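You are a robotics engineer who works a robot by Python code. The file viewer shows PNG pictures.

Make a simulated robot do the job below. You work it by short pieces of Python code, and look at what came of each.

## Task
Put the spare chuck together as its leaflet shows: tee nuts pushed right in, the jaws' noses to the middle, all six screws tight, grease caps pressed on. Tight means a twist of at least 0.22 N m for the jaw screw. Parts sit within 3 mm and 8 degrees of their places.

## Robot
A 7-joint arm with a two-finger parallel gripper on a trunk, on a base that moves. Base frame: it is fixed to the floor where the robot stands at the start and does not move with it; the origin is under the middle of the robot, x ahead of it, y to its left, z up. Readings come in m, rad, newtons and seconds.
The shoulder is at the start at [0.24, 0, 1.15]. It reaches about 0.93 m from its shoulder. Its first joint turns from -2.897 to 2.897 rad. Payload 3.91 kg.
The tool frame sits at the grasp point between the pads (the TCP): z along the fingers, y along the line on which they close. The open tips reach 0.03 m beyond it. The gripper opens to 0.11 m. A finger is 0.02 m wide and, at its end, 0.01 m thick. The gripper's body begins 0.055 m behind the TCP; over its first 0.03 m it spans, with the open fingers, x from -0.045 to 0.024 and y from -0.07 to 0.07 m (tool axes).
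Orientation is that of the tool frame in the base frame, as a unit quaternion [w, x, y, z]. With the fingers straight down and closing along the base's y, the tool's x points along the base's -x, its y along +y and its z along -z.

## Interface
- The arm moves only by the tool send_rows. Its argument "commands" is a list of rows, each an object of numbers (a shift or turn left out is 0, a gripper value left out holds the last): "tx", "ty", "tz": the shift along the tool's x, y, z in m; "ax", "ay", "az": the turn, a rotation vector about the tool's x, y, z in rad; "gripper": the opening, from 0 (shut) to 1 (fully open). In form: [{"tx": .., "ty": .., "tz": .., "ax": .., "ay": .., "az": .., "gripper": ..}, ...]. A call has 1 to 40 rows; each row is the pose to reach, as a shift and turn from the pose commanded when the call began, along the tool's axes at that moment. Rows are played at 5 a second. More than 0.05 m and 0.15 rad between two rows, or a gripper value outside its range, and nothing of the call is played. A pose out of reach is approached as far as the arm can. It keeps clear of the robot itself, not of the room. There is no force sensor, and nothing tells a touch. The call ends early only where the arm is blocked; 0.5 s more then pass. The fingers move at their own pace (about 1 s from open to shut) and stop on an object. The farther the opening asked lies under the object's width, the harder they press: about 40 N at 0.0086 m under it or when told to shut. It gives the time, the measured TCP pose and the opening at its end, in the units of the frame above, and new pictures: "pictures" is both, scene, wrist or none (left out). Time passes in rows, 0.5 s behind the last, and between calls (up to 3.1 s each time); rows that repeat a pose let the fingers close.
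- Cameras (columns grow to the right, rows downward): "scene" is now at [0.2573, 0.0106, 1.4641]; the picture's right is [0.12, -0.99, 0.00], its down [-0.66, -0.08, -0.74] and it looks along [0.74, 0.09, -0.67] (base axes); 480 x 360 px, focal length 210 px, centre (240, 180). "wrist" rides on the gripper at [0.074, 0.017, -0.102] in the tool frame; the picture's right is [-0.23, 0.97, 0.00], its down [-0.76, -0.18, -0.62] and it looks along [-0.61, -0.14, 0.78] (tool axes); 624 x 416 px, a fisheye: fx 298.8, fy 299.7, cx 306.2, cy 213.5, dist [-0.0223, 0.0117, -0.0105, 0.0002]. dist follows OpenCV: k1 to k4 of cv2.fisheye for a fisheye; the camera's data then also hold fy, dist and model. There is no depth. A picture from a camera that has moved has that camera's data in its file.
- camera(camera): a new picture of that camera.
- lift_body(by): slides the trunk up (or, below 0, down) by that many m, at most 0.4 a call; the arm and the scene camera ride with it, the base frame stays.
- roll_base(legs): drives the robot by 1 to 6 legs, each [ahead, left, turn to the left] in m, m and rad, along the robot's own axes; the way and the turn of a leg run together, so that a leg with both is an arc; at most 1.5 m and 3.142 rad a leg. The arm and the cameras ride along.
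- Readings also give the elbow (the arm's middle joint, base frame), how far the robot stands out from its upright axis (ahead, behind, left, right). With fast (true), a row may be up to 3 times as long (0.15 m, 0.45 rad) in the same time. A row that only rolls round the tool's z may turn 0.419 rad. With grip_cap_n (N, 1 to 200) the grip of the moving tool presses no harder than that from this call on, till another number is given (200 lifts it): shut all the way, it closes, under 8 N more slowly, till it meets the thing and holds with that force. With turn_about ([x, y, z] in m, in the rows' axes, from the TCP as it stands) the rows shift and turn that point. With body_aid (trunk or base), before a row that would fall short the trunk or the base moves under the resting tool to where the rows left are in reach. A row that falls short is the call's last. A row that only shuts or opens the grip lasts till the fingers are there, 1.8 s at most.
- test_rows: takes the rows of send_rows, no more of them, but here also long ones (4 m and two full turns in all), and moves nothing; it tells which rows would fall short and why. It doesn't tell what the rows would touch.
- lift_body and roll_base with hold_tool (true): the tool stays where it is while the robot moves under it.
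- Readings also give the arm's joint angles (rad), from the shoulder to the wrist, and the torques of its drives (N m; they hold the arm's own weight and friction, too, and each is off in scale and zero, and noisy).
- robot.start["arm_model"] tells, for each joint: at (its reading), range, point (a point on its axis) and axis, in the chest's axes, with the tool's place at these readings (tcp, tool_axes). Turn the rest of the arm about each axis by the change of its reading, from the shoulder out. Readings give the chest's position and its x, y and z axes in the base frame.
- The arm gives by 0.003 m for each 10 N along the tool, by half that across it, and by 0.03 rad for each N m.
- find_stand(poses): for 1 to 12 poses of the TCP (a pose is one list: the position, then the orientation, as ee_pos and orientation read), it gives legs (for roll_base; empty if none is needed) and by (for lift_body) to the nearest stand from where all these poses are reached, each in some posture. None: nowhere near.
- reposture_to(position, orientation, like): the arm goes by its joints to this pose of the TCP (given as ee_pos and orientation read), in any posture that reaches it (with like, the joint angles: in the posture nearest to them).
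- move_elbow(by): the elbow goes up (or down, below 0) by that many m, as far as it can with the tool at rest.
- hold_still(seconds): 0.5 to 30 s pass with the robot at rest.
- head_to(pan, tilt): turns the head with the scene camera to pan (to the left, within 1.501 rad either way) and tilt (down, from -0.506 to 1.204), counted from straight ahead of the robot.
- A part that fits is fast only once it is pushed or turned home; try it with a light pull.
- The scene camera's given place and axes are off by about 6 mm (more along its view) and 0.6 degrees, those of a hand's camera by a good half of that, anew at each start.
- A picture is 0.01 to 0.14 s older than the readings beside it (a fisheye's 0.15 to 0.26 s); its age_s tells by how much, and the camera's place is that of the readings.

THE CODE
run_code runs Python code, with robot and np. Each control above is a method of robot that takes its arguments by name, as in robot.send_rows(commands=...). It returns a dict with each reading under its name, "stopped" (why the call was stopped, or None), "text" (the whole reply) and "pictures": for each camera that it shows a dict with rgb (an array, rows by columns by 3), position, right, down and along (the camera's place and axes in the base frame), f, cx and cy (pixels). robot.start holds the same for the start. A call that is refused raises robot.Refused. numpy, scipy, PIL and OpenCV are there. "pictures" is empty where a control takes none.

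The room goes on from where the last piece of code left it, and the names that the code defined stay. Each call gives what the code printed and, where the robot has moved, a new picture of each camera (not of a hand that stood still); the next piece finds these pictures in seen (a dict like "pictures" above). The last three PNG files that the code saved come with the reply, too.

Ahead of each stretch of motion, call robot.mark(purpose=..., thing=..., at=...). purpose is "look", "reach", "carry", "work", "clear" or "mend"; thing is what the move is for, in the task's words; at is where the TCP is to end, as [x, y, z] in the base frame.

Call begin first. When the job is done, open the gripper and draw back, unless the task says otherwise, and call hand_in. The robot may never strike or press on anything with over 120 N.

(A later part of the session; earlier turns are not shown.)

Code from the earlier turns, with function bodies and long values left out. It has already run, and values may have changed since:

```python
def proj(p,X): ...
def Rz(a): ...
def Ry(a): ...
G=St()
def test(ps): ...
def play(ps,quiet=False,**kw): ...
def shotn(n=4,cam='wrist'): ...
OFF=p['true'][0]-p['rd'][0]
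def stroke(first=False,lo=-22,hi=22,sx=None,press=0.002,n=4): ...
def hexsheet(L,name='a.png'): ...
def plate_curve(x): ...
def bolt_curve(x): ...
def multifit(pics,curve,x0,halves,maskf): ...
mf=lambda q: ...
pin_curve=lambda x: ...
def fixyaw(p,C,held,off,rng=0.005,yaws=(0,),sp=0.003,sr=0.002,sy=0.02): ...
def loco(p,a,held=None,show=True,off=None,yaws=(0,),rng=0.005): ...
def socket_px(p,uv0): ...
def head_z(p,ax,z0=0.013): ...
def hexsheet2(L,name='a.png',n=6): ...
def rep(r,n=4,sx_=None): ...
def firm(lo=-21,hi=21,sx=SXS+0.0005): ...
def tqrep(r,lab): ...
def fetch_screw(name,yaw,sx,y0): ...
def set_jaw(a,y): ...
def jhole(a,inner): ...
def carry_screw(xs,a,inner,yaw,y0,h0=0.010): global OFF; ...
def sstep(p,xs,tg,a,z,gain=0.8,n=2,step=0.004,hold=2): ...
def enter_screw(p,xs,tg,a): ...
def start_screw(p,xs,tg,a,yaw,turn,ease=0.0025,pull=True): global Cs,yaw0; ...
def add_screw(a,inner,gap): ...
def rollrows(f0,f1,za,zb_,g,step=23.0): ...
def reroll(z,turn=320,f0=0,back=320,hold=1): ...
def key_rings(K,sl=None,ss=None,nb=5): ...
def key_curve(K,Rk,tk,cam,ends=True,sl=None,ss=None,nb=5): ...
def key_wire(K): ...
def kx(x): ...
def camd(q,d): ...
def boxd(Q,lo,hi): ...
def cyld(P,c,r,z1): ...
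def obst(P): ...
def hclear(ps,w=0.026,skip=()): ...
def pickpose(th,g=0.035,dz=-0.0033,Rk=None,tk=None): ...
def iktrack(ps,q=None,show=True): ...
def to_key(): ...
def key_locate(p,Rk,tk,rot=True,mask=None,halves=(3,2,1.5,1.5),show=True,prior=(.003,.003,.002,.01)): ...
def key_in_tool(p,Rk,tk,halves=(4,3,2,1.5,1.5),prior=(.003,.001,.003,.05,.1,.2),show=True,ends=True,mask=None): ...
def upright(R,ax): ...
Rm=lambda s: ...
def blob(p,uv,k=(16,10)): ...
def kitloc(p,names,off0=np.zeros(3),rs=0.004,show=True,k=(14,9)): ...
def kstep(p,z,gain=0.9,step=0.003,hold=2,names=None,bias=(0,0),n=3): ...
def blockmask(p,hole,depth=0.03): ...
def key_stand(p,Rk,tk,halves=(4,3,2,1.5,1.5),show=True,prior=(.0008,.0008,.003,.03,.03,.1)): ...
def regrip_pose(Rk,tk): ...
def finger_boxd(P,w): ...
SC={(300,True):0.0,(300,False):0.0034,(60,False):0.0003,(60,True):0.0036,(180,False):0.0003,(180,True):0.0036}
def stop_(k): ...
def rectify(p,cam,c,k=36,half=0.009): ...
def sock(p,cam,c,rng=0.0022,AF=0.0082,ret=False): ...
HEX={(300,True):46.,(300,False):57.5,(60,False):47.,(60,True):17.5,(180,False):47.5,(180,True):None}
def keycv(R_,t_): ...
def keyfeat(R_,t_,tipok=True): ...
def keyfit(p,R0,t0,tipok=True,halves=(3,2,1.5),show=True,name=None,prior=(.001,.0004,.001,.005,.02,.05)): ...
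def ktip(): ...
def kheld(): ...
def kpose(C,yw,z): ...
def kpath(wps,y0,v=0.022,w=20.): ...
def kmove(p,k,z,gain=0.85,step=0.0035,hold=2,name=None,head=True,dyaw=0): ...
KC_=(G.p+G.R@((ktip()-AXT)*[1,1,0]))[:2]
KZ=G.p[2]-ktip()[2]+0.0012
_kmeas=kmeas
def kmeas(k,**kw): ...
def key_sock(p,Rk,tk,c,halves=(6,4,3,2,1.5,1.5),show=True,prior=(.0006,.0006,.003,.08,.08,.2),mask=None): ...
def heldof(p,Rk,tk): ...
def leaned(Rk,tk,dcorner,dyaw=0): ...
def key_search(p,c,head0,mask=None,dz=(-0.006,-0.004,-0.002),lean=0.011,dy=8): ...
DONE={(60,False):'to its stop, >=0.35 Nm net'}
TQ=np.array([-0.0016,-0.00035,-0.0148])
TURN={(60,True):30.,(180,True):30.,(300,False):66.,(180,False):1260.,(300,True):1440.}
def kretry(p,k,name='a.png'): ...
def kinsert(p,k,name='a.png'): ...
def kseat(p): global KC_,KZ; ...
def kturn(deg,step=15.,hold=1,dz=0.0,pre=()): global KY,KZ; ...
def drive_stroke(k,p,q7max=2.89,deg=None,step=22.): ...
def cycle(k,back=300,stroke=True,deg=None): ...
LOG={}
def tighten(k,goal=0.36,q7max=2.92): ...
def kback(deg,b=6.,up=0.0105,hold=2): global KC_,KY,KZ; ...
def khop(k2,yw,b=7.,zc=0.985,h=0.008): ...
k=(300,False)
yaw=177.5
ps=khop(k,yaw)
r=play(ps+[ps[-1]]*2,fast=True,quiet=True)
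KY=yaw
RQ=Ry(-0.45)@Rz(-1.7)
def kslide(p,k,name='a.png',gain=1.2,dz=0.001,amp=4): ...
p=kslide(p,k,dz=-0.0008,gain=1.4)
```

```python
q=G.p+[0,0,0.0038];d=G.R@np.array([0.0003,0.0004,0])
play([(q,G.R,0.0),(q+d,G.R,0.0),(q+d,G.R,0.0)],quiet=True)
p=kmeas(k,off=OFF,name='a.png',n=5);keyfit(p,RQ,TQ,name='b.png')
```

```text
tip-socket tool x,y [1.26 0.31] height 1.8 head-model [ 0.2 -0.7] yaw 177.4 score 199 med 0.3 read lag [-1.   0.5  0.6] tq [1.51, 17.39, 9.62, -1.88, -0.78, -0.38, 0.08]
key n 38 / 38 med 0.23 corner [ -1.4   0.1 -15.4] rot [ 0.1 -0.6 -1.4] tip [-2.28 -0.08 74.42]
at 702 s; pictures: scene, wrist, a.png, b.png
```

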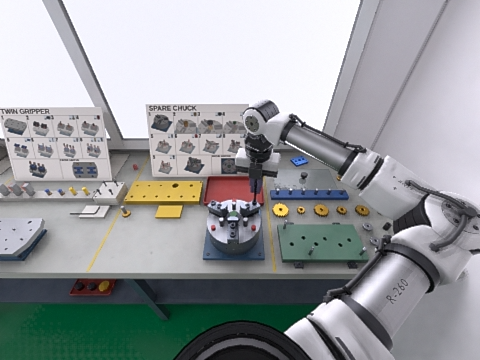

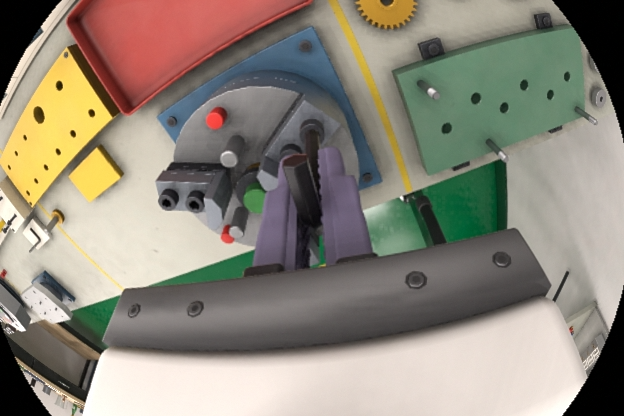

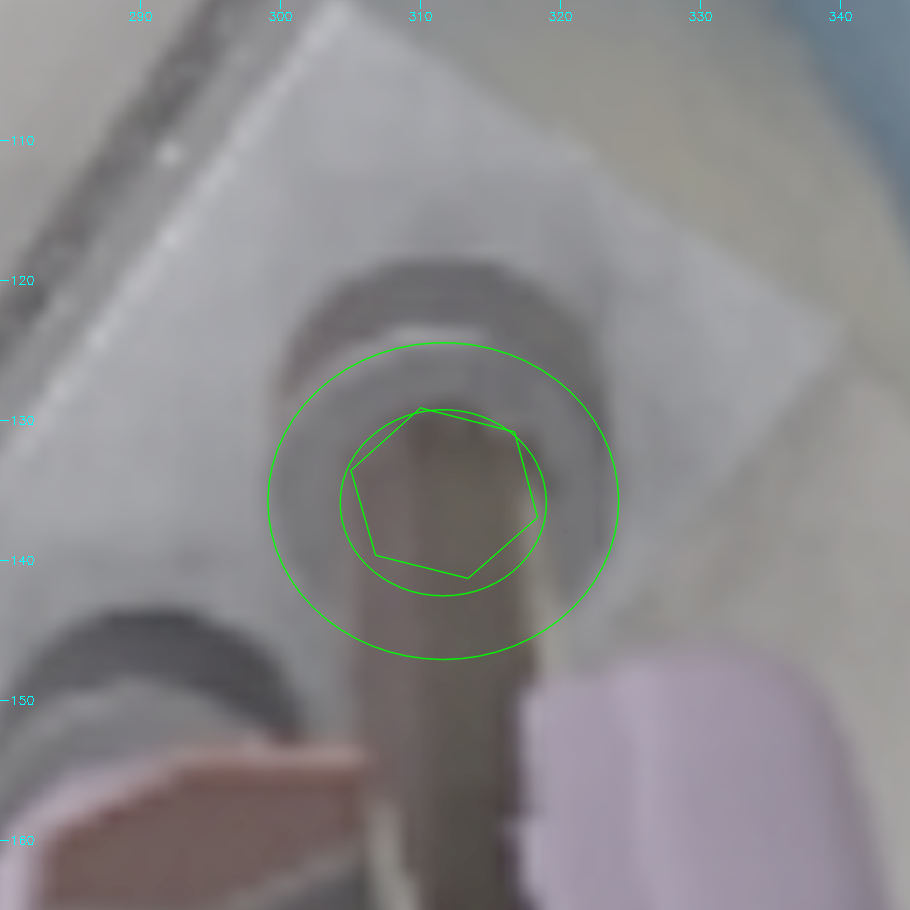

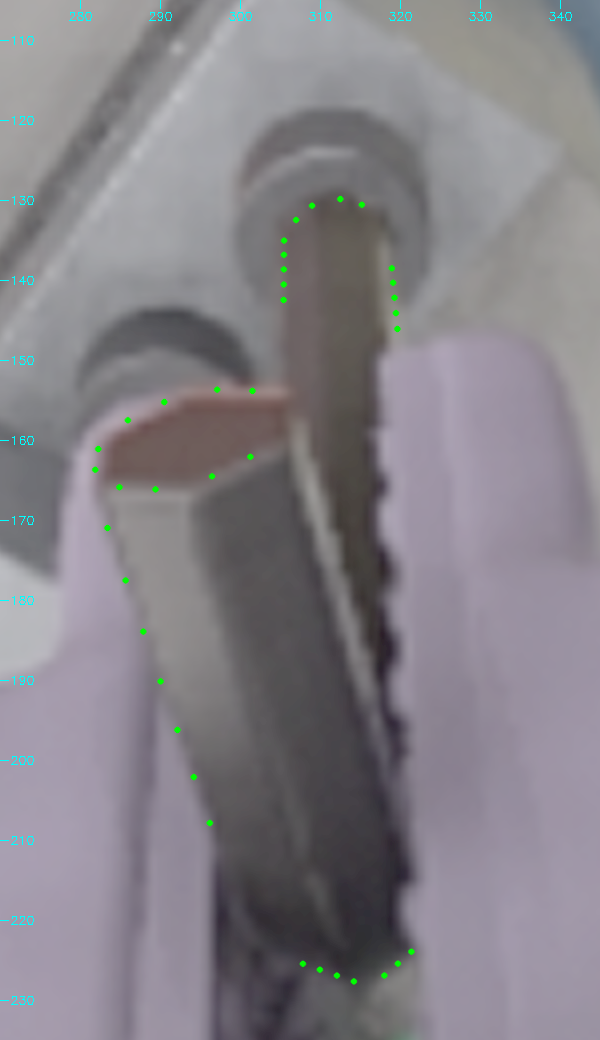

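```python
p=kmove(p,k,-0.002,gain=0.6,step=0.002,name='a.png')
if p['e'][2]<0.0004:
    r=drive_stroke(k,p,q7max=2.93)
    p=kmeas(k,name='a.png',yaws=(0,3,6))
```

```text
tip-socket tool x,y [1.24 0.2 ] height -2.0 head-model [ 0.3 -0.7] yaw 177.3 score 189 med 0.29 read lag [-1.8  0.6 -0.2] tq [1.22, 17.77, 10.46, -2.0, -0.85, 0.04, 0.06]
yaw -106.2 q7 2.869 tq [1.54, 17.35, 9.06, -3.97, -1.09, -0.16, 0.06] rot lag [0.5 0.3 0.2] lag [-0.1  1.2  2.8] w 0.0075 None
turned so far 344
tip-socket tool x,y [0.98 0.19] height -3.7 head-model [ 0.4 -0.4] yaw -106.2 score 272 med 0.28 read lag [-0.1  1.2  2.8] tq [1.54, 17.35, 9.06, -3.97, -1.09, -0.16, 0.06]
at 706 s; pictures: scene, wrist, a.png
```

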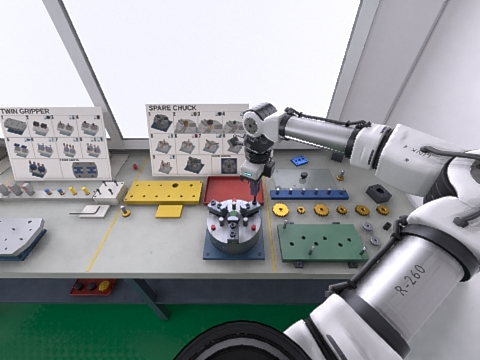

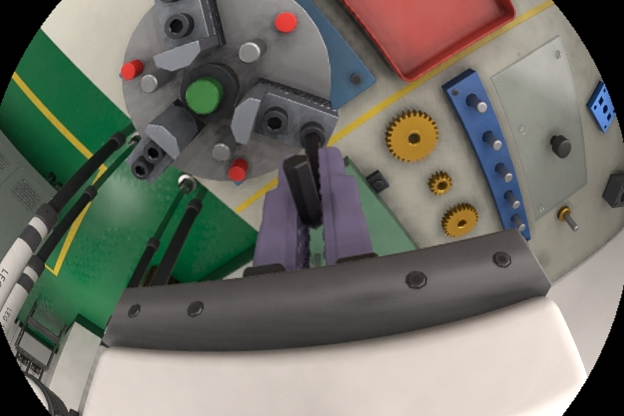

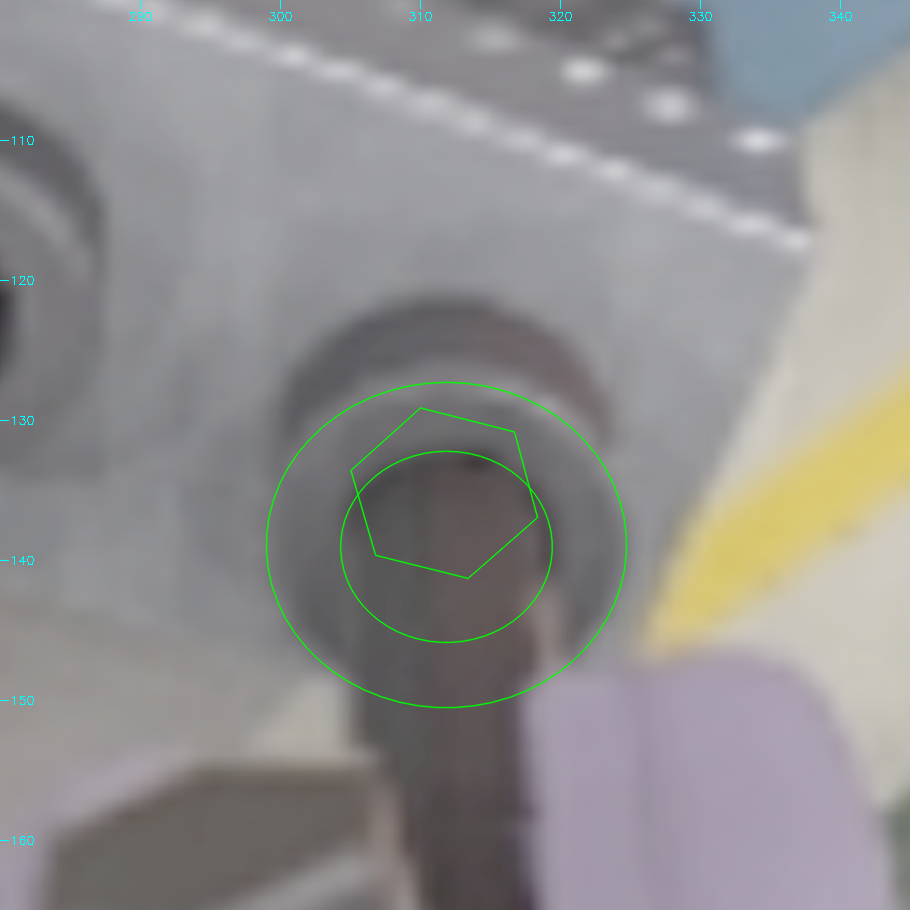

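```python
BIAS=np.array([0.00105,0.0001,0])
def kcal(k):
    global BIAS
    p=_kmeas(k,yaws=(0,3,6));e=p['true'][1].T@p['e']
    if p['e'][2]<-0.002 and np.hypot(*(e-BIAS)[:2])<0.0012 and p['med']<0.42: BIAS=np.r_[(BIAS[:2]+e[:2])/2,0];SC[k]+=0.6*(p['e'][2]+0.0038)
    print('   bias',np.round(BIAS[:2]*1e3,2),'gap',round(SC[k]*1e3,1));return p
def kinsert(p,k,name='a.png'):
    if np.hypot(*p['e'][:2])>0.0016 or p['e'][2]>0.0085: p=kmove(p,k,0.004)
    p=kmove(p,k,-0.0002,gain=0.9,step=0.003,name=name)
    for i in range(4):
        if p['e'][2]<0.0012: break
        lag=max(0.0,G.last['ee_pos'][2]-G.p[2]-0.0003);q=G.p+[0,0,lag];R_=G.R.copy();d=np.r_[-p['e'][:2]*(0.9 if np.hypot(*p['e'][:2])>0.0008 else 1.3),0];am=3+1.5*i
        play([(q+d*0.6,R_,0.0),(q+d-[0,0,0.0008],Rz(am)@R_,0.0),(q+d-[0,0,0.0016],Rz(-am)@R_,0.0),(q+d-[0,0,0.0022],R_,0.0),(q+d-[0,0,0.0022],R_,0.0)],quiet=True)
        p=kmeas(k,off=OFF,name=name,rng=0.003)
    p['in']=p['e'][2]<0.0012;print('IN' if p['in'] else 'NOT IN');return p
def cycle(k,back=300,stroke=True,deg=None,q7max=2.95):
    r=kback(back,up=0.0092);assert not r['stopped'] and 0.007<r['grip_width']<0.0078
    p=kmeas(k,yaws=(0,-2));p=kinsert(p,k)
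    if p['in'] and stroke:
        r=drive_stroke(k,p,deg=deg,q7max=q7max);p2=kcal(k);p['in']=p2['e'][2]<-0.002
    return p
for i in range(3):
    p=cycle(k)
    if not p['in'] or G.last['grip_width']>0.0078 or G.last['joint torques'][6]>0.17: break
```

```text
tip-socket tool x,y [1.46 1.75] height 6.2 head-model [ 0.  -0.5] yaw -160.5 score 230 med 0.22 read lag [-1.5  0.8 -0.6] tq [1.05, 17.85, 10.78, -1.64, -0.14, -0.1, 0.03]
tip-socket tool x,y [0.61 0.65] height 4.4 head-model [ 0.2 -0.6] yaw -160.6 score 209 med 0.28 read lag [-1.7 -0.1  0.5] tq [0.84, 17.22, 10.74, -1.04, -0.23, -0.01, 0.04]
tip-socket tool x,y [ 0.24 -0.57] height 2.2 head-model [ 0.4 -0.5] yaw -160.6 score 193 med 0.3 read lag [-1.8 -1.1  2.1] tq [0.76, 16.31, 8.81, -1.25, -0.26, -0.22, 0.02]
tip-socket tool x,y [1.16 0.04] height -0.3 head-model [ 0.3 -0.4] yaw -162.3 score 212 med 0.24 read lag [-1.8 -1.5 -0.8] tq [0.07, 16.82, 10.53, -1.53, -0.57, 0.46, 0.03]
IN
yaw -106.4 q7 2.88 tq [0.64, 14.82, 7.52, -3.07, -0.91, 0.18, 0.05] rot lag [ 0.1 -0.1  0. ] lag [-2.5 -0.1  2.7] w 0.0075 None
turned so far 644
tip-socket tool x,y [0.98 0.24] height -4.0 head-model [ 0.6 -0.3] yaw -106.3 score 259 med 0.3 read lag [-2.5 -0.1  2.7] tq [0.64, 14.82, 7.52, -3.07, -0.91, 0.18, 0.05]
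   bias [1.02 0.17] gap 3.3
tip-socket tool x,y [2.53 0.12] height 5.3 head-model [ 0.1 -0.4] yaw -160.9 score 212 med 0.25 read lag [-1.  -0.6  0. ] tq [0.32, 17.12, 10.31, -1.2, -0.29, 0.05, 0.05]
tip-socket tool x,y [0.97 0.02] height 1.3 head-model [ 0.2 -0.3] yaw -160.9 score 228 med 0.2 read lag [ 0.1 -1.1  1. ] tq [0.29, 17.65, 10.53, -1.5, -0.18, 0.01, 0.04]
tip-socket tool x,y [ 0.9  -0.04] height -0.1 head-model [ 0.5 -0.7] yaw -161.7 score 202 med 0.29 read lag [-1.9 -0.3  0.9] tq [1.04, 16.74, 10.32, -0.73, 0.27, -0.45, 0.02]
IN
yaw -106.5 q7 2.883 tq [1.62, 15.11, 8.22, -2.3, -0.48, -0.14, 0.02] rot lag [ 0.   0.3 -0.1] lag [-1.2  0.2  2.1] w 0.0075 None
turned so far 944
tip-socket tool x,y [1.11 0.02] height -3.5 head-model [ 0.5 -0.3] yaw -106.4 score 280 med 0.3 read lag [-1.2  0.2  2.1] tq [1.62, 15.11, 8.22, -2.3, -0.48, -0.14, 0.02]
   bias [1.06 0.09] gap 2.2
tip-socket tool x,y [ 1.65 -0.37] height 4.2 head-model [ 0.2 -0.5] yaw -160.9 score 207 med 0.24 read lag [-0.6 -0.4  0. ] tq [0.73, 16.81, 10.53, -0.94, -0.29, 0.08, 0.07]
tip-socket tool x,y [0.79 0.18] height 2.1 head-model [ 0.5 -0.6] yaw -160.9 score 204 med 0.29 read lag [-0.7  0.7  1.1] tq [1.22, 15.98, 9.72, -0.97, -0.04, -0.28, 0.05]
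tip-socket tool x,y [0.92 0.13] height -1.2 head-model [ 0.3 -0.3] yaw -161.7 score 212 med 0.21 read lag [-0.3  0.3  0.8] tq [1.97, 18.24, 10.62, -1.3, -0.5, -0.23, 0.04]
IN
yaw -106.6 q7 2.897 tq [0.46, 15.35, 7.76, -2.94, -0.4, -0.19, 0.02] rot lag [-0.2  0.   0.6] lag [-1.3  2.1  1.9] w 0.0075 None
turned so far 1244
fix: good 236 med 0.37 true-cmd [2.6 1.7 1. ] true-read [ 3.3  0.6 -0. ] rot [0.26 0.22 1.65] z 1.0356
tip-socket tool x,y [ 1.32 -0.04] height -3.1 head-model [ 0.5 -0.5] yaw -105.5 score 236 med 0.37 read lag [-1.3  2.1  1.9] tq [0.46, 15.35, 7.76, -2.94, -0.4, -0.19, 0.02]
   bias [1.19 0.03] gap 1.3
at 737 s; pictures: scene, wrist, a.png
```

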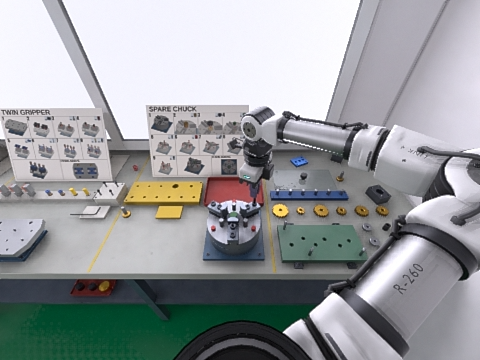

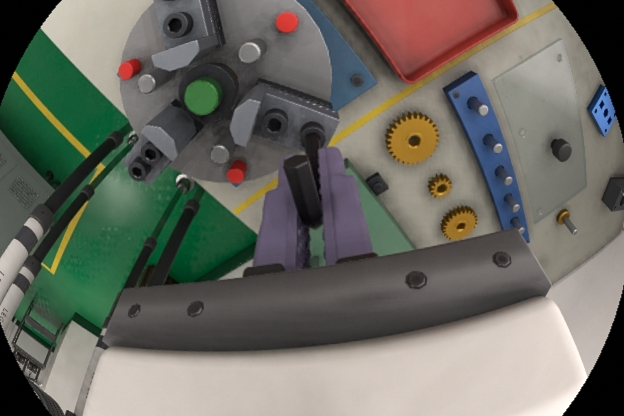

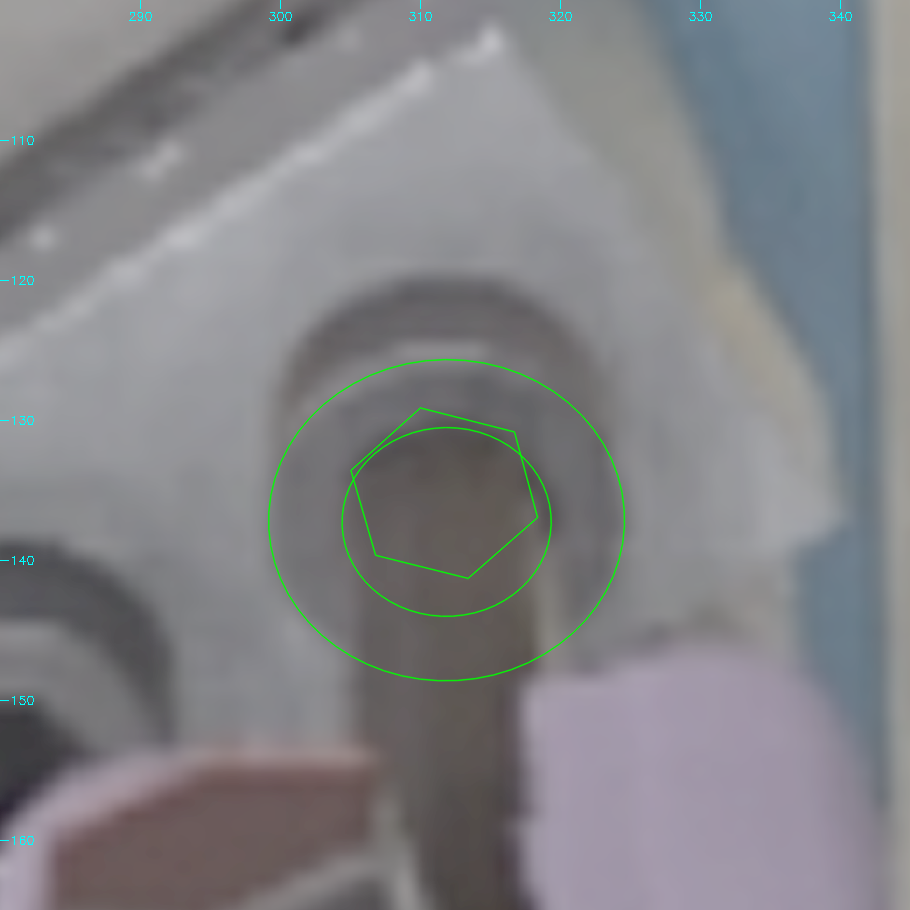

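```python
p=cycle(k,deg=186)
if p['in']: print(tighten(k,q7max=2.97),LOG[k])
p=shotn(3);keyfit(p,RQ,TQ,tipok=False,halves=(5,3,2,1.5),prior=(.001,.0004,.001,.005,.004,.1),name='b.png')
```

```text
tip-socket tool x,y [-0.09  0.36] height 6.4 head-model [ 0.5 -0.6] yaw -160.9 score 205 med 0.2 read lag [-2.3 -0.9  0.5] tq [0.79, 16.84, 10.66, -0.86, -0.3, 0.1, 0.08]
tip-socket tool x,y [1.91 0.4 ] height 2.0 head-model [ 0.5 -0.5] yaw -160.9 score 203 med 0.29 read lag [-1.2 -0.2  2.8] tq [0.76, 15.2, 7.9, -1.03, -0.09, 0.02, 0.08]
tip-socket tool x,y [ 0.82 -0.09] height -1.6 head-model [ 0.4 -0.3] yaw -162.6 score 218 med 0.22 read lag [-1.8  0.3 -0.9] tq [0.79, 17.02, 10.85, -1.15, -0.34, 0.28, 0.02]
IN
yaw 13.4 q7 0.815 tq [-0.29, 15.65, 9.64, -2.47, -0.09, 0.63, 0.14] rot lag [0.2 0.3 0.2] lag [-1.5  0.1  1.9] w 0.0075 None
turned so far 1424
tip-socket tool x,y [1.14 0.1 ] height -3.9 head-model [ 0.5 -0.3] yaw 19.4 score 227 med 0.32 read lag [-1.5  0.1  1.9] tq [-0.29, 15.65, 9.64, -2.47, -0.09, 0.63, 0.14]
   bias [1.16 0.06] gap 0.5
yaw -11.6 q7 1.241 tq [0.22, 16.67, 10.05, -2.35, -0.02, 0.11, 0.17] rot lag [ 0.1 -0.  -0.1] lag [-1.8  0.2  1.9] w 0.0075 None
yaw -36.6 q7 1.676 tq [0.24, 15.31, 9.53, -2.58, -0.25, 0.73, 0.21] rot lag [ 0.   0.1 -0.1] lag [-1.9 -0.4  1. ] w 0.0075 None
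yaw -50.6 q7 1.911 tq [0.91, 16.31, 9.67, -2.99, -0.49, 0.57, 0.26] rot lag [-0.   0.3 -0.2] lag [-1.9 -0.5  1. ] w 0.0075 None
yaw -64.6 q7 2.168 tq [0.95, 15.82, 9.34, -2.42, -0.31, 0.16, 0.3] rot lag [-0.2  0.3 -0. ] lag [-2.1 -0.5  1. ] w 0.0075 None
yaw -73.6 q7 2.316 tq [0.66, 16.48, 9.72, -3.02, -0.33, 0.38, 0.24] rot lag [-0.1  0.2 -0.6] lag [-2.  -0.5  1. ] w 0.0075 None
yaw -82.6 q7 2.471 tq [1.0, 16.95, 10.04, -2.63, -0.02, 0.04, 0.28] rot lag [-0.3  0.2 -0.4] lag [-2.1 -0.5  1. ] w 0.0075 None
yaw -91.6 q7 2.627 tq [0.36, 16.42, 9.72, -3.49, -0.38, 0.39, 0.36] rot lag [-0.2  0.2  0.1] lag [-1.6  0.2  0.3] w 0.0075 None
yaw -100.6 q7 2.775 tq [0.77, 16.62, 10.01, -3.42, -0.06, 0.25, 0.36] rot lag [-0.1  0.2 -0.4] lag [-1.5  0.2  0.3] w 0.0076 None
TIGHT
tight [(1424, 0.14, 0.0075), (1449, 0.17, 0.0075), (1474, 0.21, 0.0075), (1488, 0.26, 0.0075), (1502, 0.3, 0.0075), (1511, 0.24, 0.0075), (1520, 0.28, 0.0075), (1529, 0.36, 0.0075), (1538, 0.36, 0.0076)]
key n 28 / 28 med 0.19 corner [ -1.7  -0.1 -15.4] rot [ 0.1 -1.1 -2.4] tip [-3.45 -0.17 74.4 ]
at 751 s; pictures: scene, wrist, a.png, b.png
```

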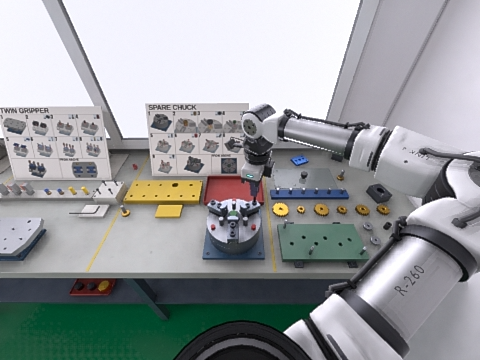

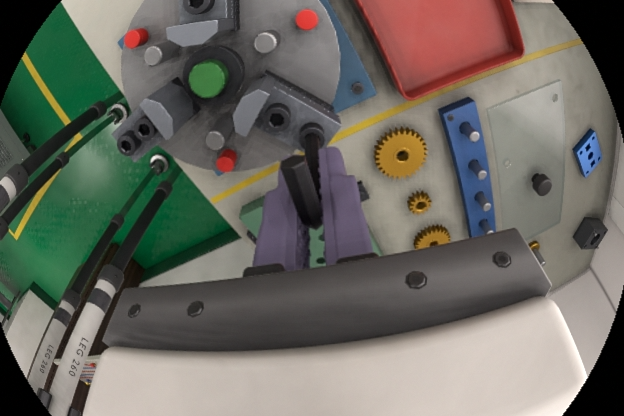

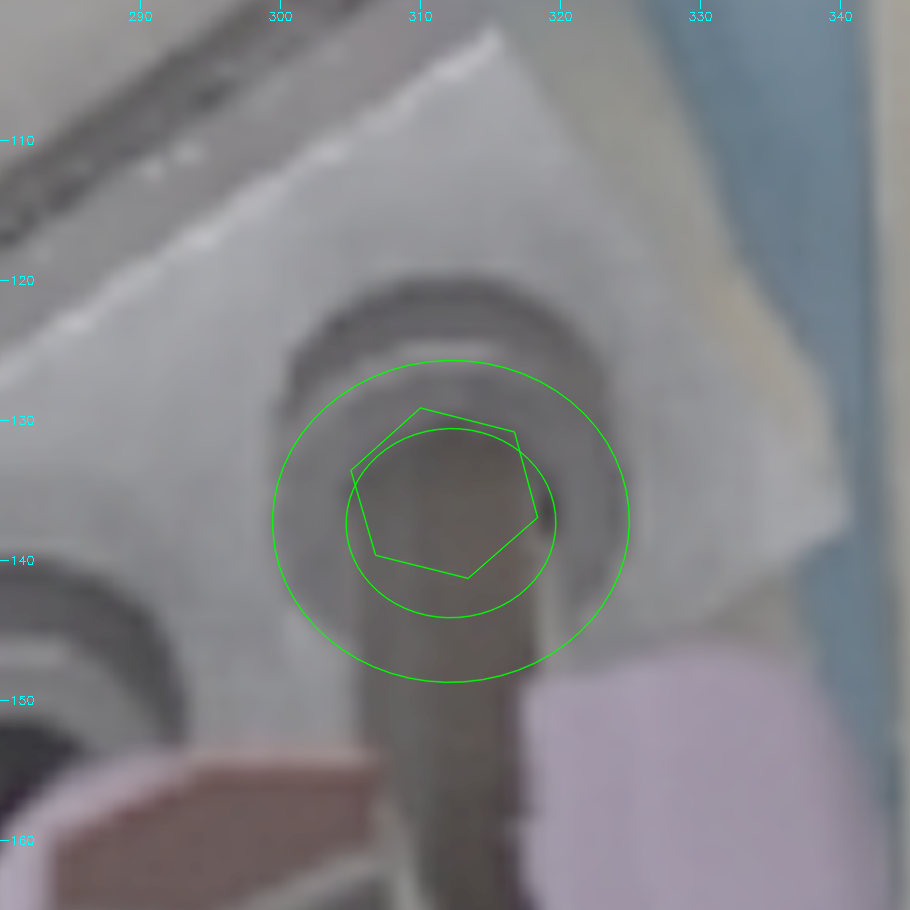

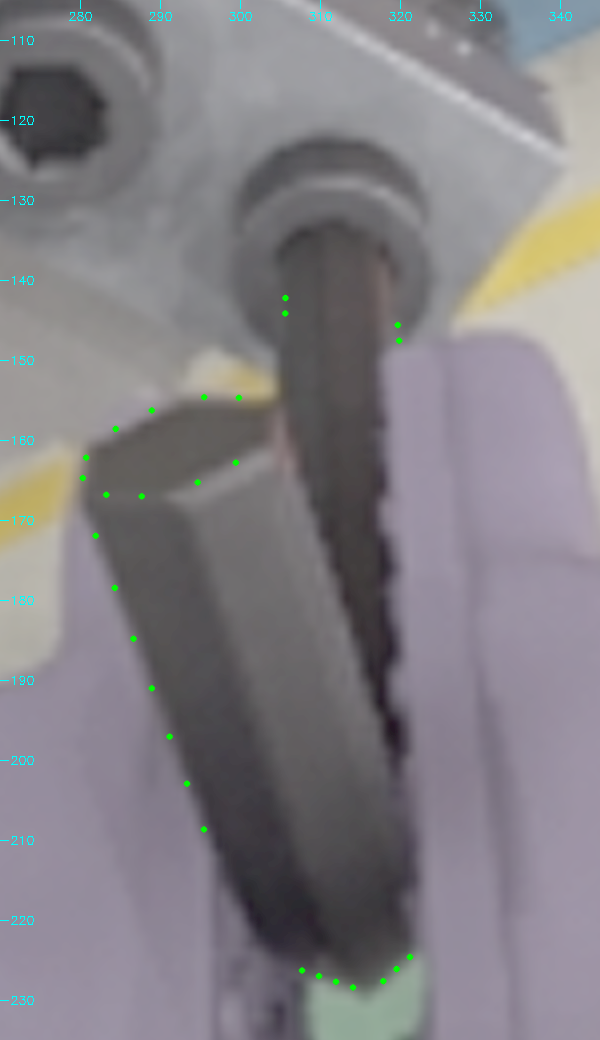

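```python
r=kturn(8.5);TURN[k]+=8.5;DONE[k]='reading %.2f'%r['joint torques'][6]
p=kcal(k);SC[(300,True)]=0.0005
def sockang(p,ks):
    for k_ in ks:
        uv=proj(p,stop_(k_))
        if 15<uv[0]<610 and 12<uv[1]<260:
            o=sock(p,p,stop_(k_));print(k_,'px',uv.round(),'an',round(o['an'],1),round(o['an2'],1),'mag',round(o['mag'],1),'d',np.round(o['d']*1e3,1),'sc',round(o['sc'],2))
sockang(p,[(300,True),(180,True),(180,False),(60,True)])
for q in G.pics[-60:]:
    if q['cam']=='wrist' and 'true' in q and 'em' in q:
        uv=proj(q,stop_((180,True)))
        if 15<uv[0]<610 and 12<uv[1]<230 and not(240<uv[0]<380 and uv[1]>125): print(q['id'],end=' ');sockang(q,[(180,True)])
```

```text
yaw -109.1 q7 2.923 tq [-0.41, 15.38, 9.58, -2.54, 0.38, 0.46, 0.33] rot lag [-0.3 -0.  -0.1] lag [-1.6  0.4  0.3] w 0.0076 None
tip-socket tool x,y [1.4  0.59] height -3.9 head-model [-0.2 -0.4] yaw -104.3 score 261 med 0.31 read lag [-1.6  0.4  0.3] tq [-0.41, 15.38, 9.58, -2.54, 0.38, 0.46, 0.33]
   bias [1.28 0.32] gap 0.4
(300, True) px [273. 125.] an 44.0 45.8 mag 3.6 d [0.6 0. ] sc 2.83
(180, True) px [148. 153.] an 47.5 46.4 mag 6.1 d [0.4 1. ] sc 2.9
(180, False) px [135. 170.] an 44.9 48.3 mag 4.1 d [0.2 0.6] sc 2.72
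(60, True) px [177.  24.] an 14.4 14.5 mag 5.8 d [0.4 1.4] sc 3.54
311 (180, True) px [229. 218.] an 42.6 43.1 mag 2.4 d [-0.4  1.8] sc 2.65
323 (180, True) px [176. 112.] an 49.6 50.2 mag 4.0 d [-0.8  1.4] sc 3.09
324 (180, True) px [177. 114.] an 45.6 45.8 mag 4.3 d [-0.2  1. ] sc 3.14
325 (180, True) px [177. 114.] an 45.3 44.3 mag 5.4 d [-0.2  1. ] sc 3.15
326 (180, True) px [176. 117.] an 42.5 40.7 mag 5.3 d [0. 1.] sc 3.12
327 (180, True) px [174. 121.] an 46.6 47.5 mag 5.1 d [-0.2  1. ] sc 3.09
340 (180, True) px [153. 154.] an 41.0 42.8 mag 4.2 d [0.6 0.8] sc 3.04
345 (180, True) px [152. 156.] an 45.6 45.5 mag 6.1 d [0.6 1. ] sc 3.05
349 (180, True) px [151. 157.] an 45.8 46.2 mag 5.8 d [0.4 0.8] sc 2.95
353 (180, True) px [150. 155.] an 47.4 46.7 mag 5.4 d [0.6 1. ] sc 2.98
359 (180, True) px [148. 153.] an 47.5 46.4 mag 6.1 d [0.4 1. ] sc 2.9
at 751 s; pictures: scene, wrist
```

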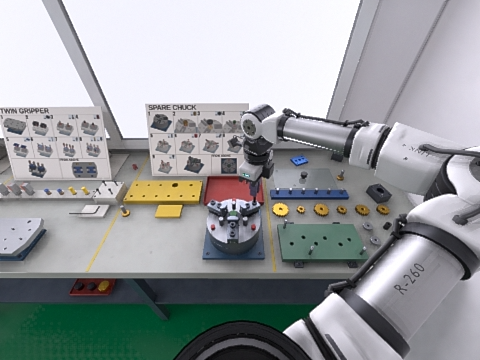

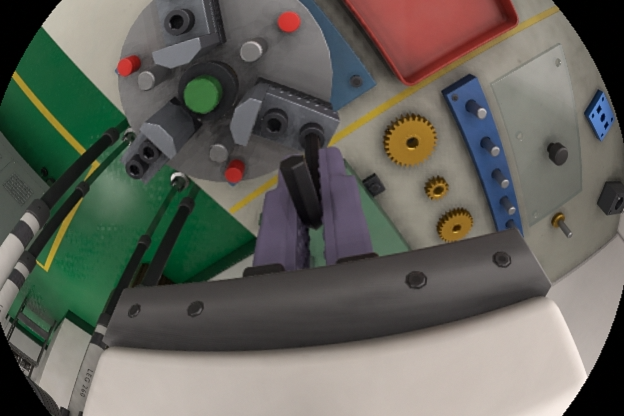

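```python
BIAS=np.array([0.0012,0.0001,0]);HEX[(180,True)]=45.7
k=(300,True);yaw=44.5;ps=khop(k,yaw,zc=0.980)
print([round(min(d.min() for d in obst((q_+R_@ktip())[None]).values())*1e3) for q_,R_,_ in ps])
robot.mark(purpose='carry',thing='hex key',at=(stop_(k)+[0,0,0.071]).tolist())
r=play(ps+[ps[-1]]*2,fast=True,quiet=True);KY=yaw;print(r['joint angles'],r['grip_width'],r['stopped'])
p=kmeas(k,rng=0.006,yaws=(0,-2),name='c.png');keyfit(p,RQ,TQ)
p=kinsert(p,k);TURN[k]=1430.
if p['in']:
    r=drive_stroke(k,p,deg=26,step=13);p2=kcal(k)
    if p2['e'][2]<-0.002: print(tighten(k,goal=0.37,q7max=2.97),LOG[k])
p=shotn(3);keyfit(p,RQ,TQ,tipok=False,halves=(5,3,2,1.5),prior=(.001,.0004,.001,.005,.004,.1),name='b.png')
```

```text
[-6, -2, 5, 10, 13, 13, 13, 13, 13, 11, 5]
[1.061, 1.703, -1.405, 1.991, 1.761, -1.665, 0.367] 0.0075 None
tip-socket tool x,y [-0.93 -0.74] height 7.5 head-model [-0.2 -0.6] yaw 43.1 score 231 med 0.3 read lag [-0.7  0.9  0.6] tq [-0.36, 16.64, 10.71, -2.11, -0.12, 0.11, 0.09]
key n 35 / 38 med 0.18 corner [ -0.9  -0.1 -16.4] rot [ 0.2 -0.8 -1.2] tip [-2.2  -0.49 73.32]
tip-socket tool x,y [ 1.1  -0.49] height 3.0 head-model [-0.1 -0.6] yaw 44.4 score 234 med 0.3 read lag [-0.6 -0.4  1.2] tq [0.17, 16.89, 10.54, -2.05, -0.16, -0.09, 0.07]
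tip-socket tool x,y [1.27 0.38] height 1.0 head-model [-0.1 -0.7] yaw 44.4 score 223 med 0.31 read lag [-1.   0.9  1.3] tq [0.88, 16.27, 10.05, -1.4, -0.1, -0.11, 0.03]
IN
yaw 18.5 q7 0.815 tq [0.88, 15.05, 7.19, -1.46, -0.12, -0.14, 0.2] rot lag [-0.2 -0.3 -0.4] lag [-0.4 -0.7  2.8] w 0.0075 None
turned so far 1450
fix: good 171 med 0.36 true-cmd [-0.9 -1.3  1.2] true-read [ 0.3 -2.7  0.1] rot [ 0.01 -0.06  5.08] z 1.0344
tip-socket tool x,y [1.6  0.22] height -3.8 head-model [ 0.2 -0.5] yaw 24.1 score 171 med 0.36 read lag [-0.4 -0.7  2.8] tq [0.88, 15.05, 7.19, -1.46, -0.12, -0.14, 0.2]
   bias [1.4  0.16] gap 0.4
yaw 4.5 q7 1.049 tq [2.0, 15.04, 7.09, -1.64, -0.34, -0.5, 0.25] rot lag [-0.3 -0.1 -0.7] lag [-0.2 -0.7  2.8] w 0.0075 None
yaw -9.5 q7 1.281 tq [2.15, 16.27, 7.85, -2.03, -0.58, -0.92, 0.49] rot lag [-0.8  0.3 -1. ] lag [-0.4 -0.6  2.7] w 0.0085 None
GRIP GIVES
gives [(1450, 0.2, 0.0075), (1464, 0.25, 0.0075), (1478, 0.49, 0.0085)]
key n 23 / 28 med 0.29 corner [  0.6   0.7 -18.5] rot [ 0.8 -0.6 -4. ] tip [-0.39 -0.51 71.28]
at 758 s; pictures: scene, wrist, c.png, a.png, b.png
```

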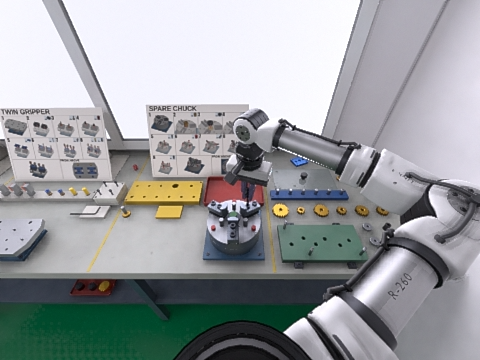

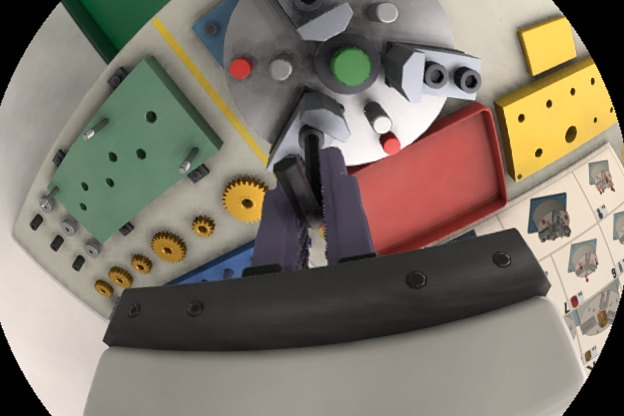

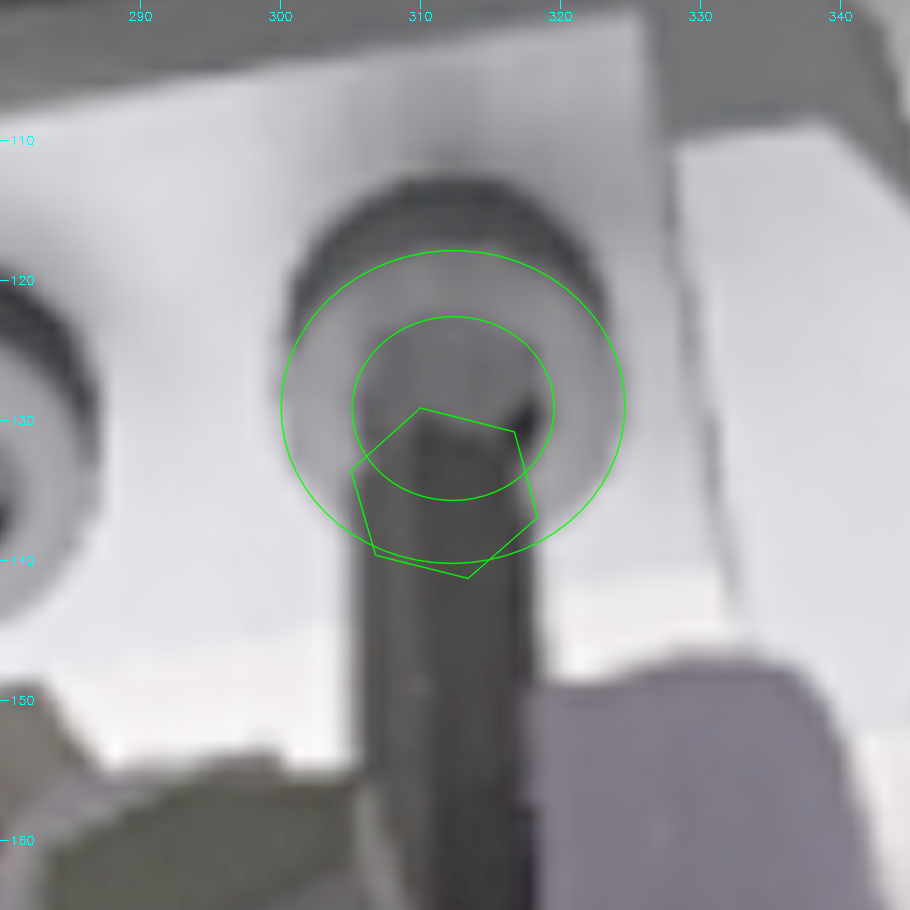

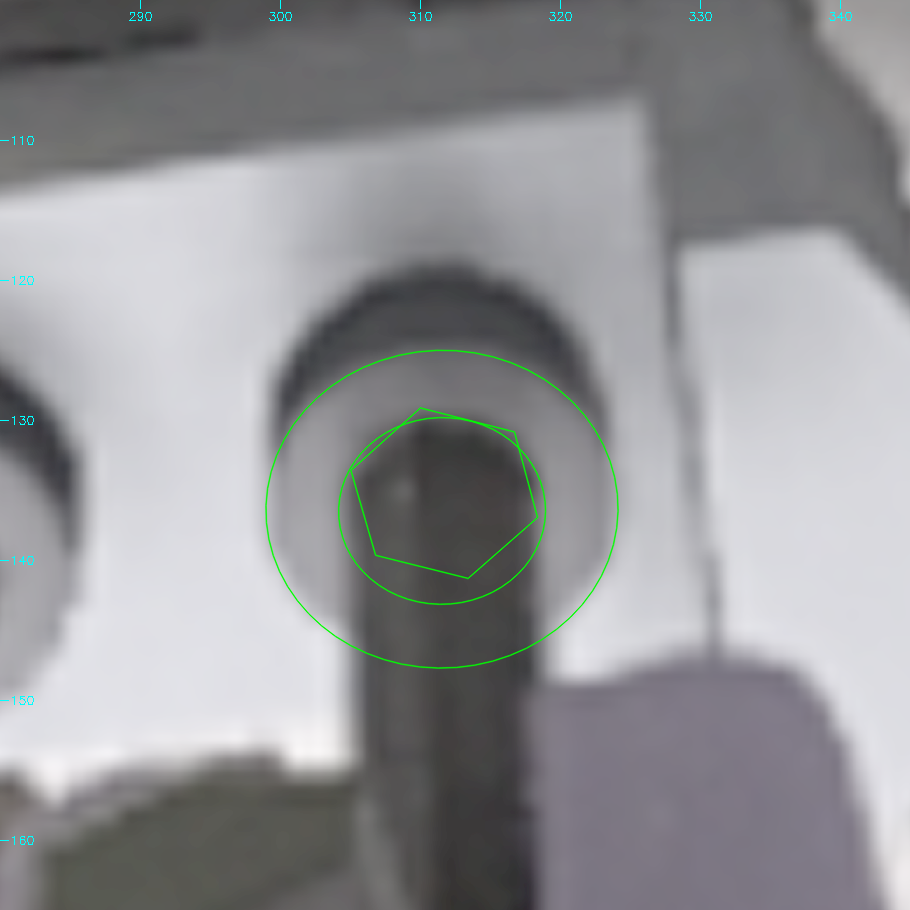

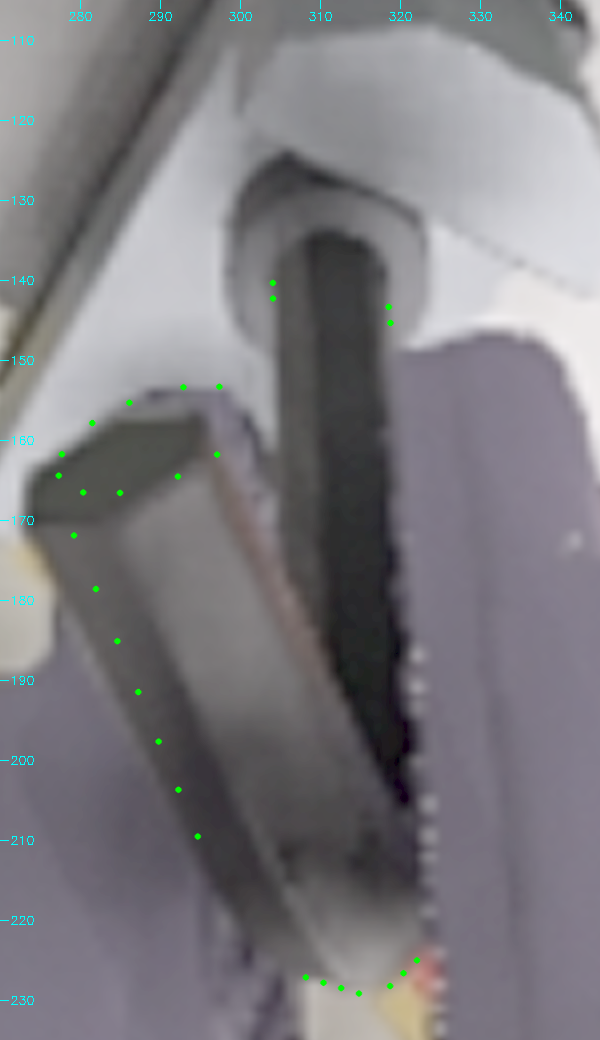

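```python
DONE[k]='hard stop, 0.44 net'
r=kturn(-9,step=5,hold=1)
p=shotn(3);keyfit(p,RQ,TQ,tipok=False,halves=(5,3,2,1.5),prior=(.001,.0004,.001,.005,.004,.1),name='b.png')
p=_kmeas(k,name='a.png')
for q in G.pics[-8:]:
    if 'em' in q: print(q['id'],end=' ');sockang(q,[(300,False)])
```

```text
yaw -0.5 q7 1.152 tq [1.38, 15.25, 7.9, -1.34, -0.31, -0.87, 0.05] rot lag [-0.5 -0.2  0.3] lag [-0.9  0.1  2.9] w 0.0077 None
key n 28 / 28 med 0.2 corner [ -2.   -0.1 -15.4] rot [ 0.3 -0.5 -1.4] tip [-2.75 -0.55 74.38]
tip-socket tool x,y [ 0.67 -0.03] height -4.1 head-model [ 0.1 -0.7] yaw -0.6 score 185 med 0.34 read lag [-0.9  0.1  2.9] tq [1.38, 15.25, 7.9, -1.34, -0.31, -0.87, 0.05]
359 (300, False) px [311. 139.] an 56.4 54.2 mag 1.5 d [0.  0.4] sc 1.48
360 (300, False) px [275. 136.] an 15.3 7.7 mag 2.4 d [-1.  -0.8] sc 2.95
361 (300, False) px [275. 141.] an 17.4 6.0 mag 1.7 d [-0.8 -0.8] sc 3.1
362 (300, False) px [273. 143.] an 18.5 7.2 mag 2.2 d [-1.  -0.8] sc 2.98
363 (300, False) px [278. 157.] an 27.6 29.6 mag 3.2 d [-0.8 -1. ] sc 2.75
366 (300, False) px [290. 167.] an 29.5 37.6 mag 0.9 d [-2.2 -1.8] sc 1.44
at 759 s; pictures: scene, wrist, b.png, a.png
```

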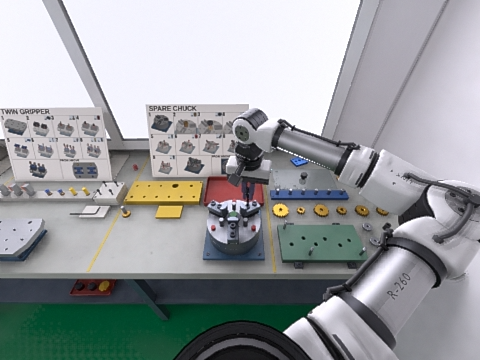

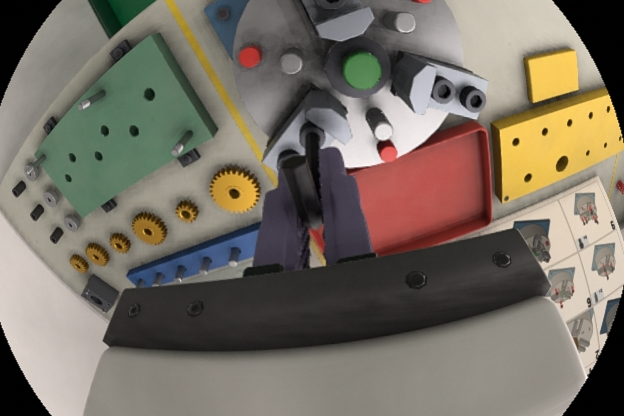

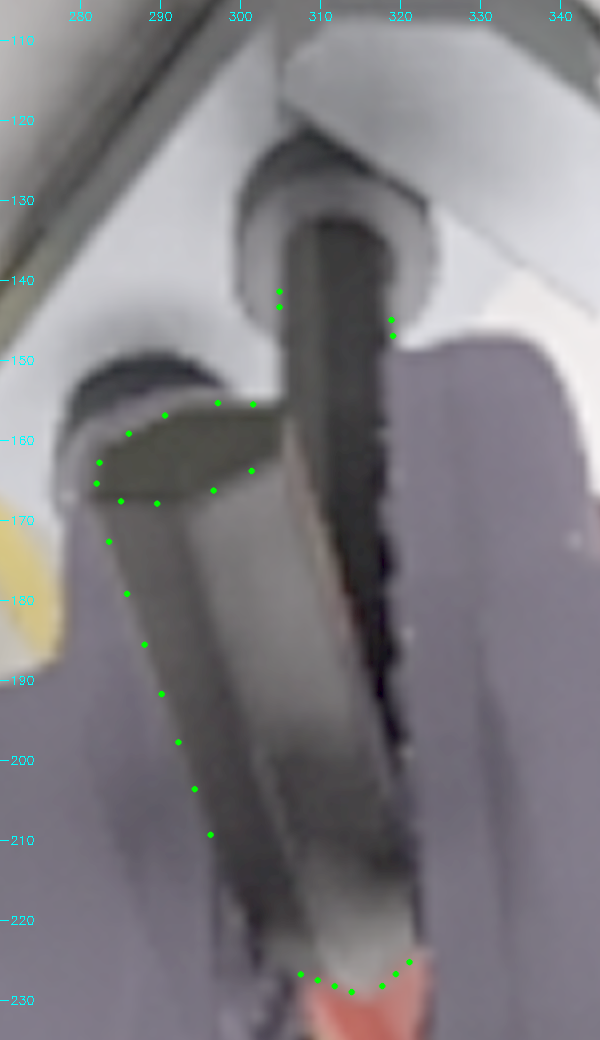

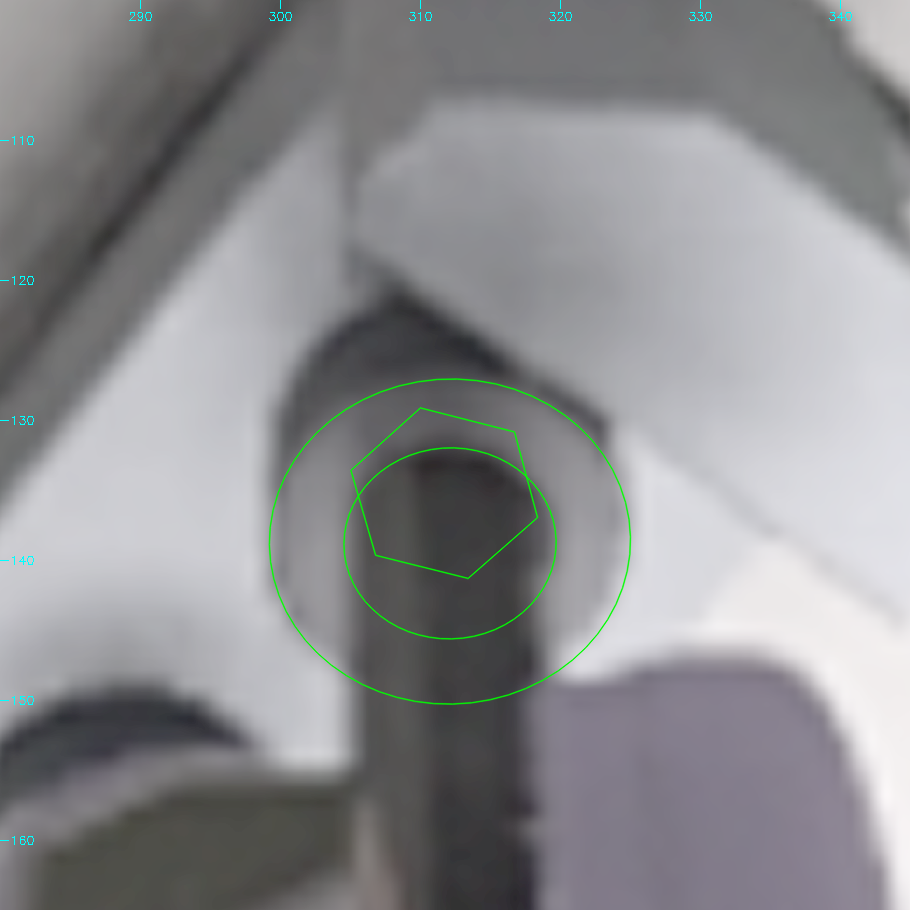

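```python
BIAS=np.array([0.0012,0.0001,0]);SC[(300,False)]=0.0004
k=(300,False);yaw=16.;ps=khop(k,yaw,b=2,zc=0.979,h=0.007)
robot.mark(purpose='carry',thing='hex key',at=(stop_(k)+[0,0,0.071]).tolist())
r=play(ps+[ps[-1]]*2,fast=True,quiet=True);KY=yaw;print(len(ps),r['joint angles'],r['grip_width'],r['stopped'])
p=kmeas(k,rng=0.006,yaws=(0,-2),name='c.png');keyfit(p,RQ,TQ)
p=kinsert(p,k)
def snug(k,goal=0.43,n=8,d=7):
    L=LOG.setdefault(k,[])
    for i in range(n):
        r=G.last
        if r['stopped'] or r['grip_width']>0.0079 or r['grip_width']<0.007: return 'gives'
        if r['joint torques'][6]>=goal+0.03 or (i>0 and np.mean([l[1] for l in L[-2:]])>=goal): return 'tight'
        if r['joint angles'][6]+np.radians(d)>2.97: return 'range'
        r=kturn(d);TURN[k]+=d;L.append((round(TURN[k]),r['joint torques'][6],r['grip_width']))
    return 'steps used'
if p['in']:
    r=drive_stroke(k,p,deg=11,step=6);p2=kcal(k)
    if p2['e'][2]<-0.002: print(snug(k),LOG[k])
p=shotn(3);keyfit(p,RQ,TQ,tipok=False,halves=(5,3,2,1.5),prior=(.001,.0004,.001,.005,.004,.1),name='b.png')
```

```text
6 [1.087, 1.712, -1.436, 1.95, 1.752, -1.641, 0.794] 0.0077 None
tip-socket tool x,y [-1.63 -0.24] height 5.1 head-model [-0.3 -0.7] yaw 15.7 score 224 med 0.29 read lag [-0.3 -0.  -0.4] tq [0.92, 17.47, 10.85, -1.4, -0.17, -0.02, 0.06]
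key n 37 / 38 med 0.19 corner [ -2.1  -0.3 -15.2] rot [ 0.1  0.2 -0.3] tip [-1.9  -0.42 74.55]
tip-socket tool x,y [ 0.97 -0.83] height 4.4 head-model [-0.1 -0.6] yaw 15.8 score 234 med 0.3 read lag [-1.2 -0.5  0.5] tq [0.39, 16.67, 10.51, -1.94, -0.16, -0.02, 0.06]
tip-socket tool x,y [2.42 0.75] height 2.0 head-model [ 0.  -0.7] yaw 15.7 score 238 med 0.3 read lag [-3.  -0.7  0.8] tq [0.06, 15.54, 8.28, -1.23, 0.12, 0.02, 0.08]
tip-socket tool x,y [0.59 0.13] height -2.0 head-model [ 0.  -0.6] yaw 15.6 score 214 med 0.32 read lag [-0.7  0.4 -0.5] tq [0.76, 16.83, 10.51, -1.59, -0.22, 0.0, 0.01]
IN
yaw 5.0 q7 0.976 tq [0.2, 15.4, 8.31, -1.32, -0.01, -0.04, 0.33] rot lag [-0.2 -0.2 -0.6] lag [-2.9  0.7  0.6] w 0.0078 None
turned so far 1552
tip-socket tool x,y [0.85 0.48] height -3.9 head-model [ 0.  -0.7] yaw 8.5 score 205 med 0.29 read lag [-2.9  0.7  0.6] tq [0.2, 15.4, 8.31, -1.32, -0.01, -0.04, 0.33]
   bias [1.02 0.29] gap 0.3
yaw -2.0 q7 1.096 tq [-0.03, 16.04, 8.75, -2.14, -0.4, 0.34, 0.42] rot lag [-0.2 -0.1 -0.7] lag [-2.8  0.7  0.6] w 0.0077 None
yaw -9.0 q7 1.206 tq [1.24, 15.39, 8.45, -1.32, -0.19, -0.09, 0.44] rot lag [-0.6  0.  -1.2] lag [-2.8  0.8  0.5] w 0.0083 None
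gives [(1424, 0.14, 0.0075), (1449, 0.17, 0.0075), (1474, 0.21, 0.0075), (1488, 0.26, 0.0075), (1502, 0.3, 0.0075), (1511, 0.24, 0.0075), (1520, 0.28, 0.0075), (1529, 0.36, 0.0075), (1538, 0.36, 0.0076), (1559, 0.42, 0.0077), (1566, 0.44, 0.0083)]
key n 28 / 28 med 0.28 corner [ -0.2   0.6 -17.3] rot [ 0.8 -0.5 -4.1] tip [-1.01 -0.65 72.44]
at 766 s; pictures: scene, wrist, c.png, a.png, b.png
```

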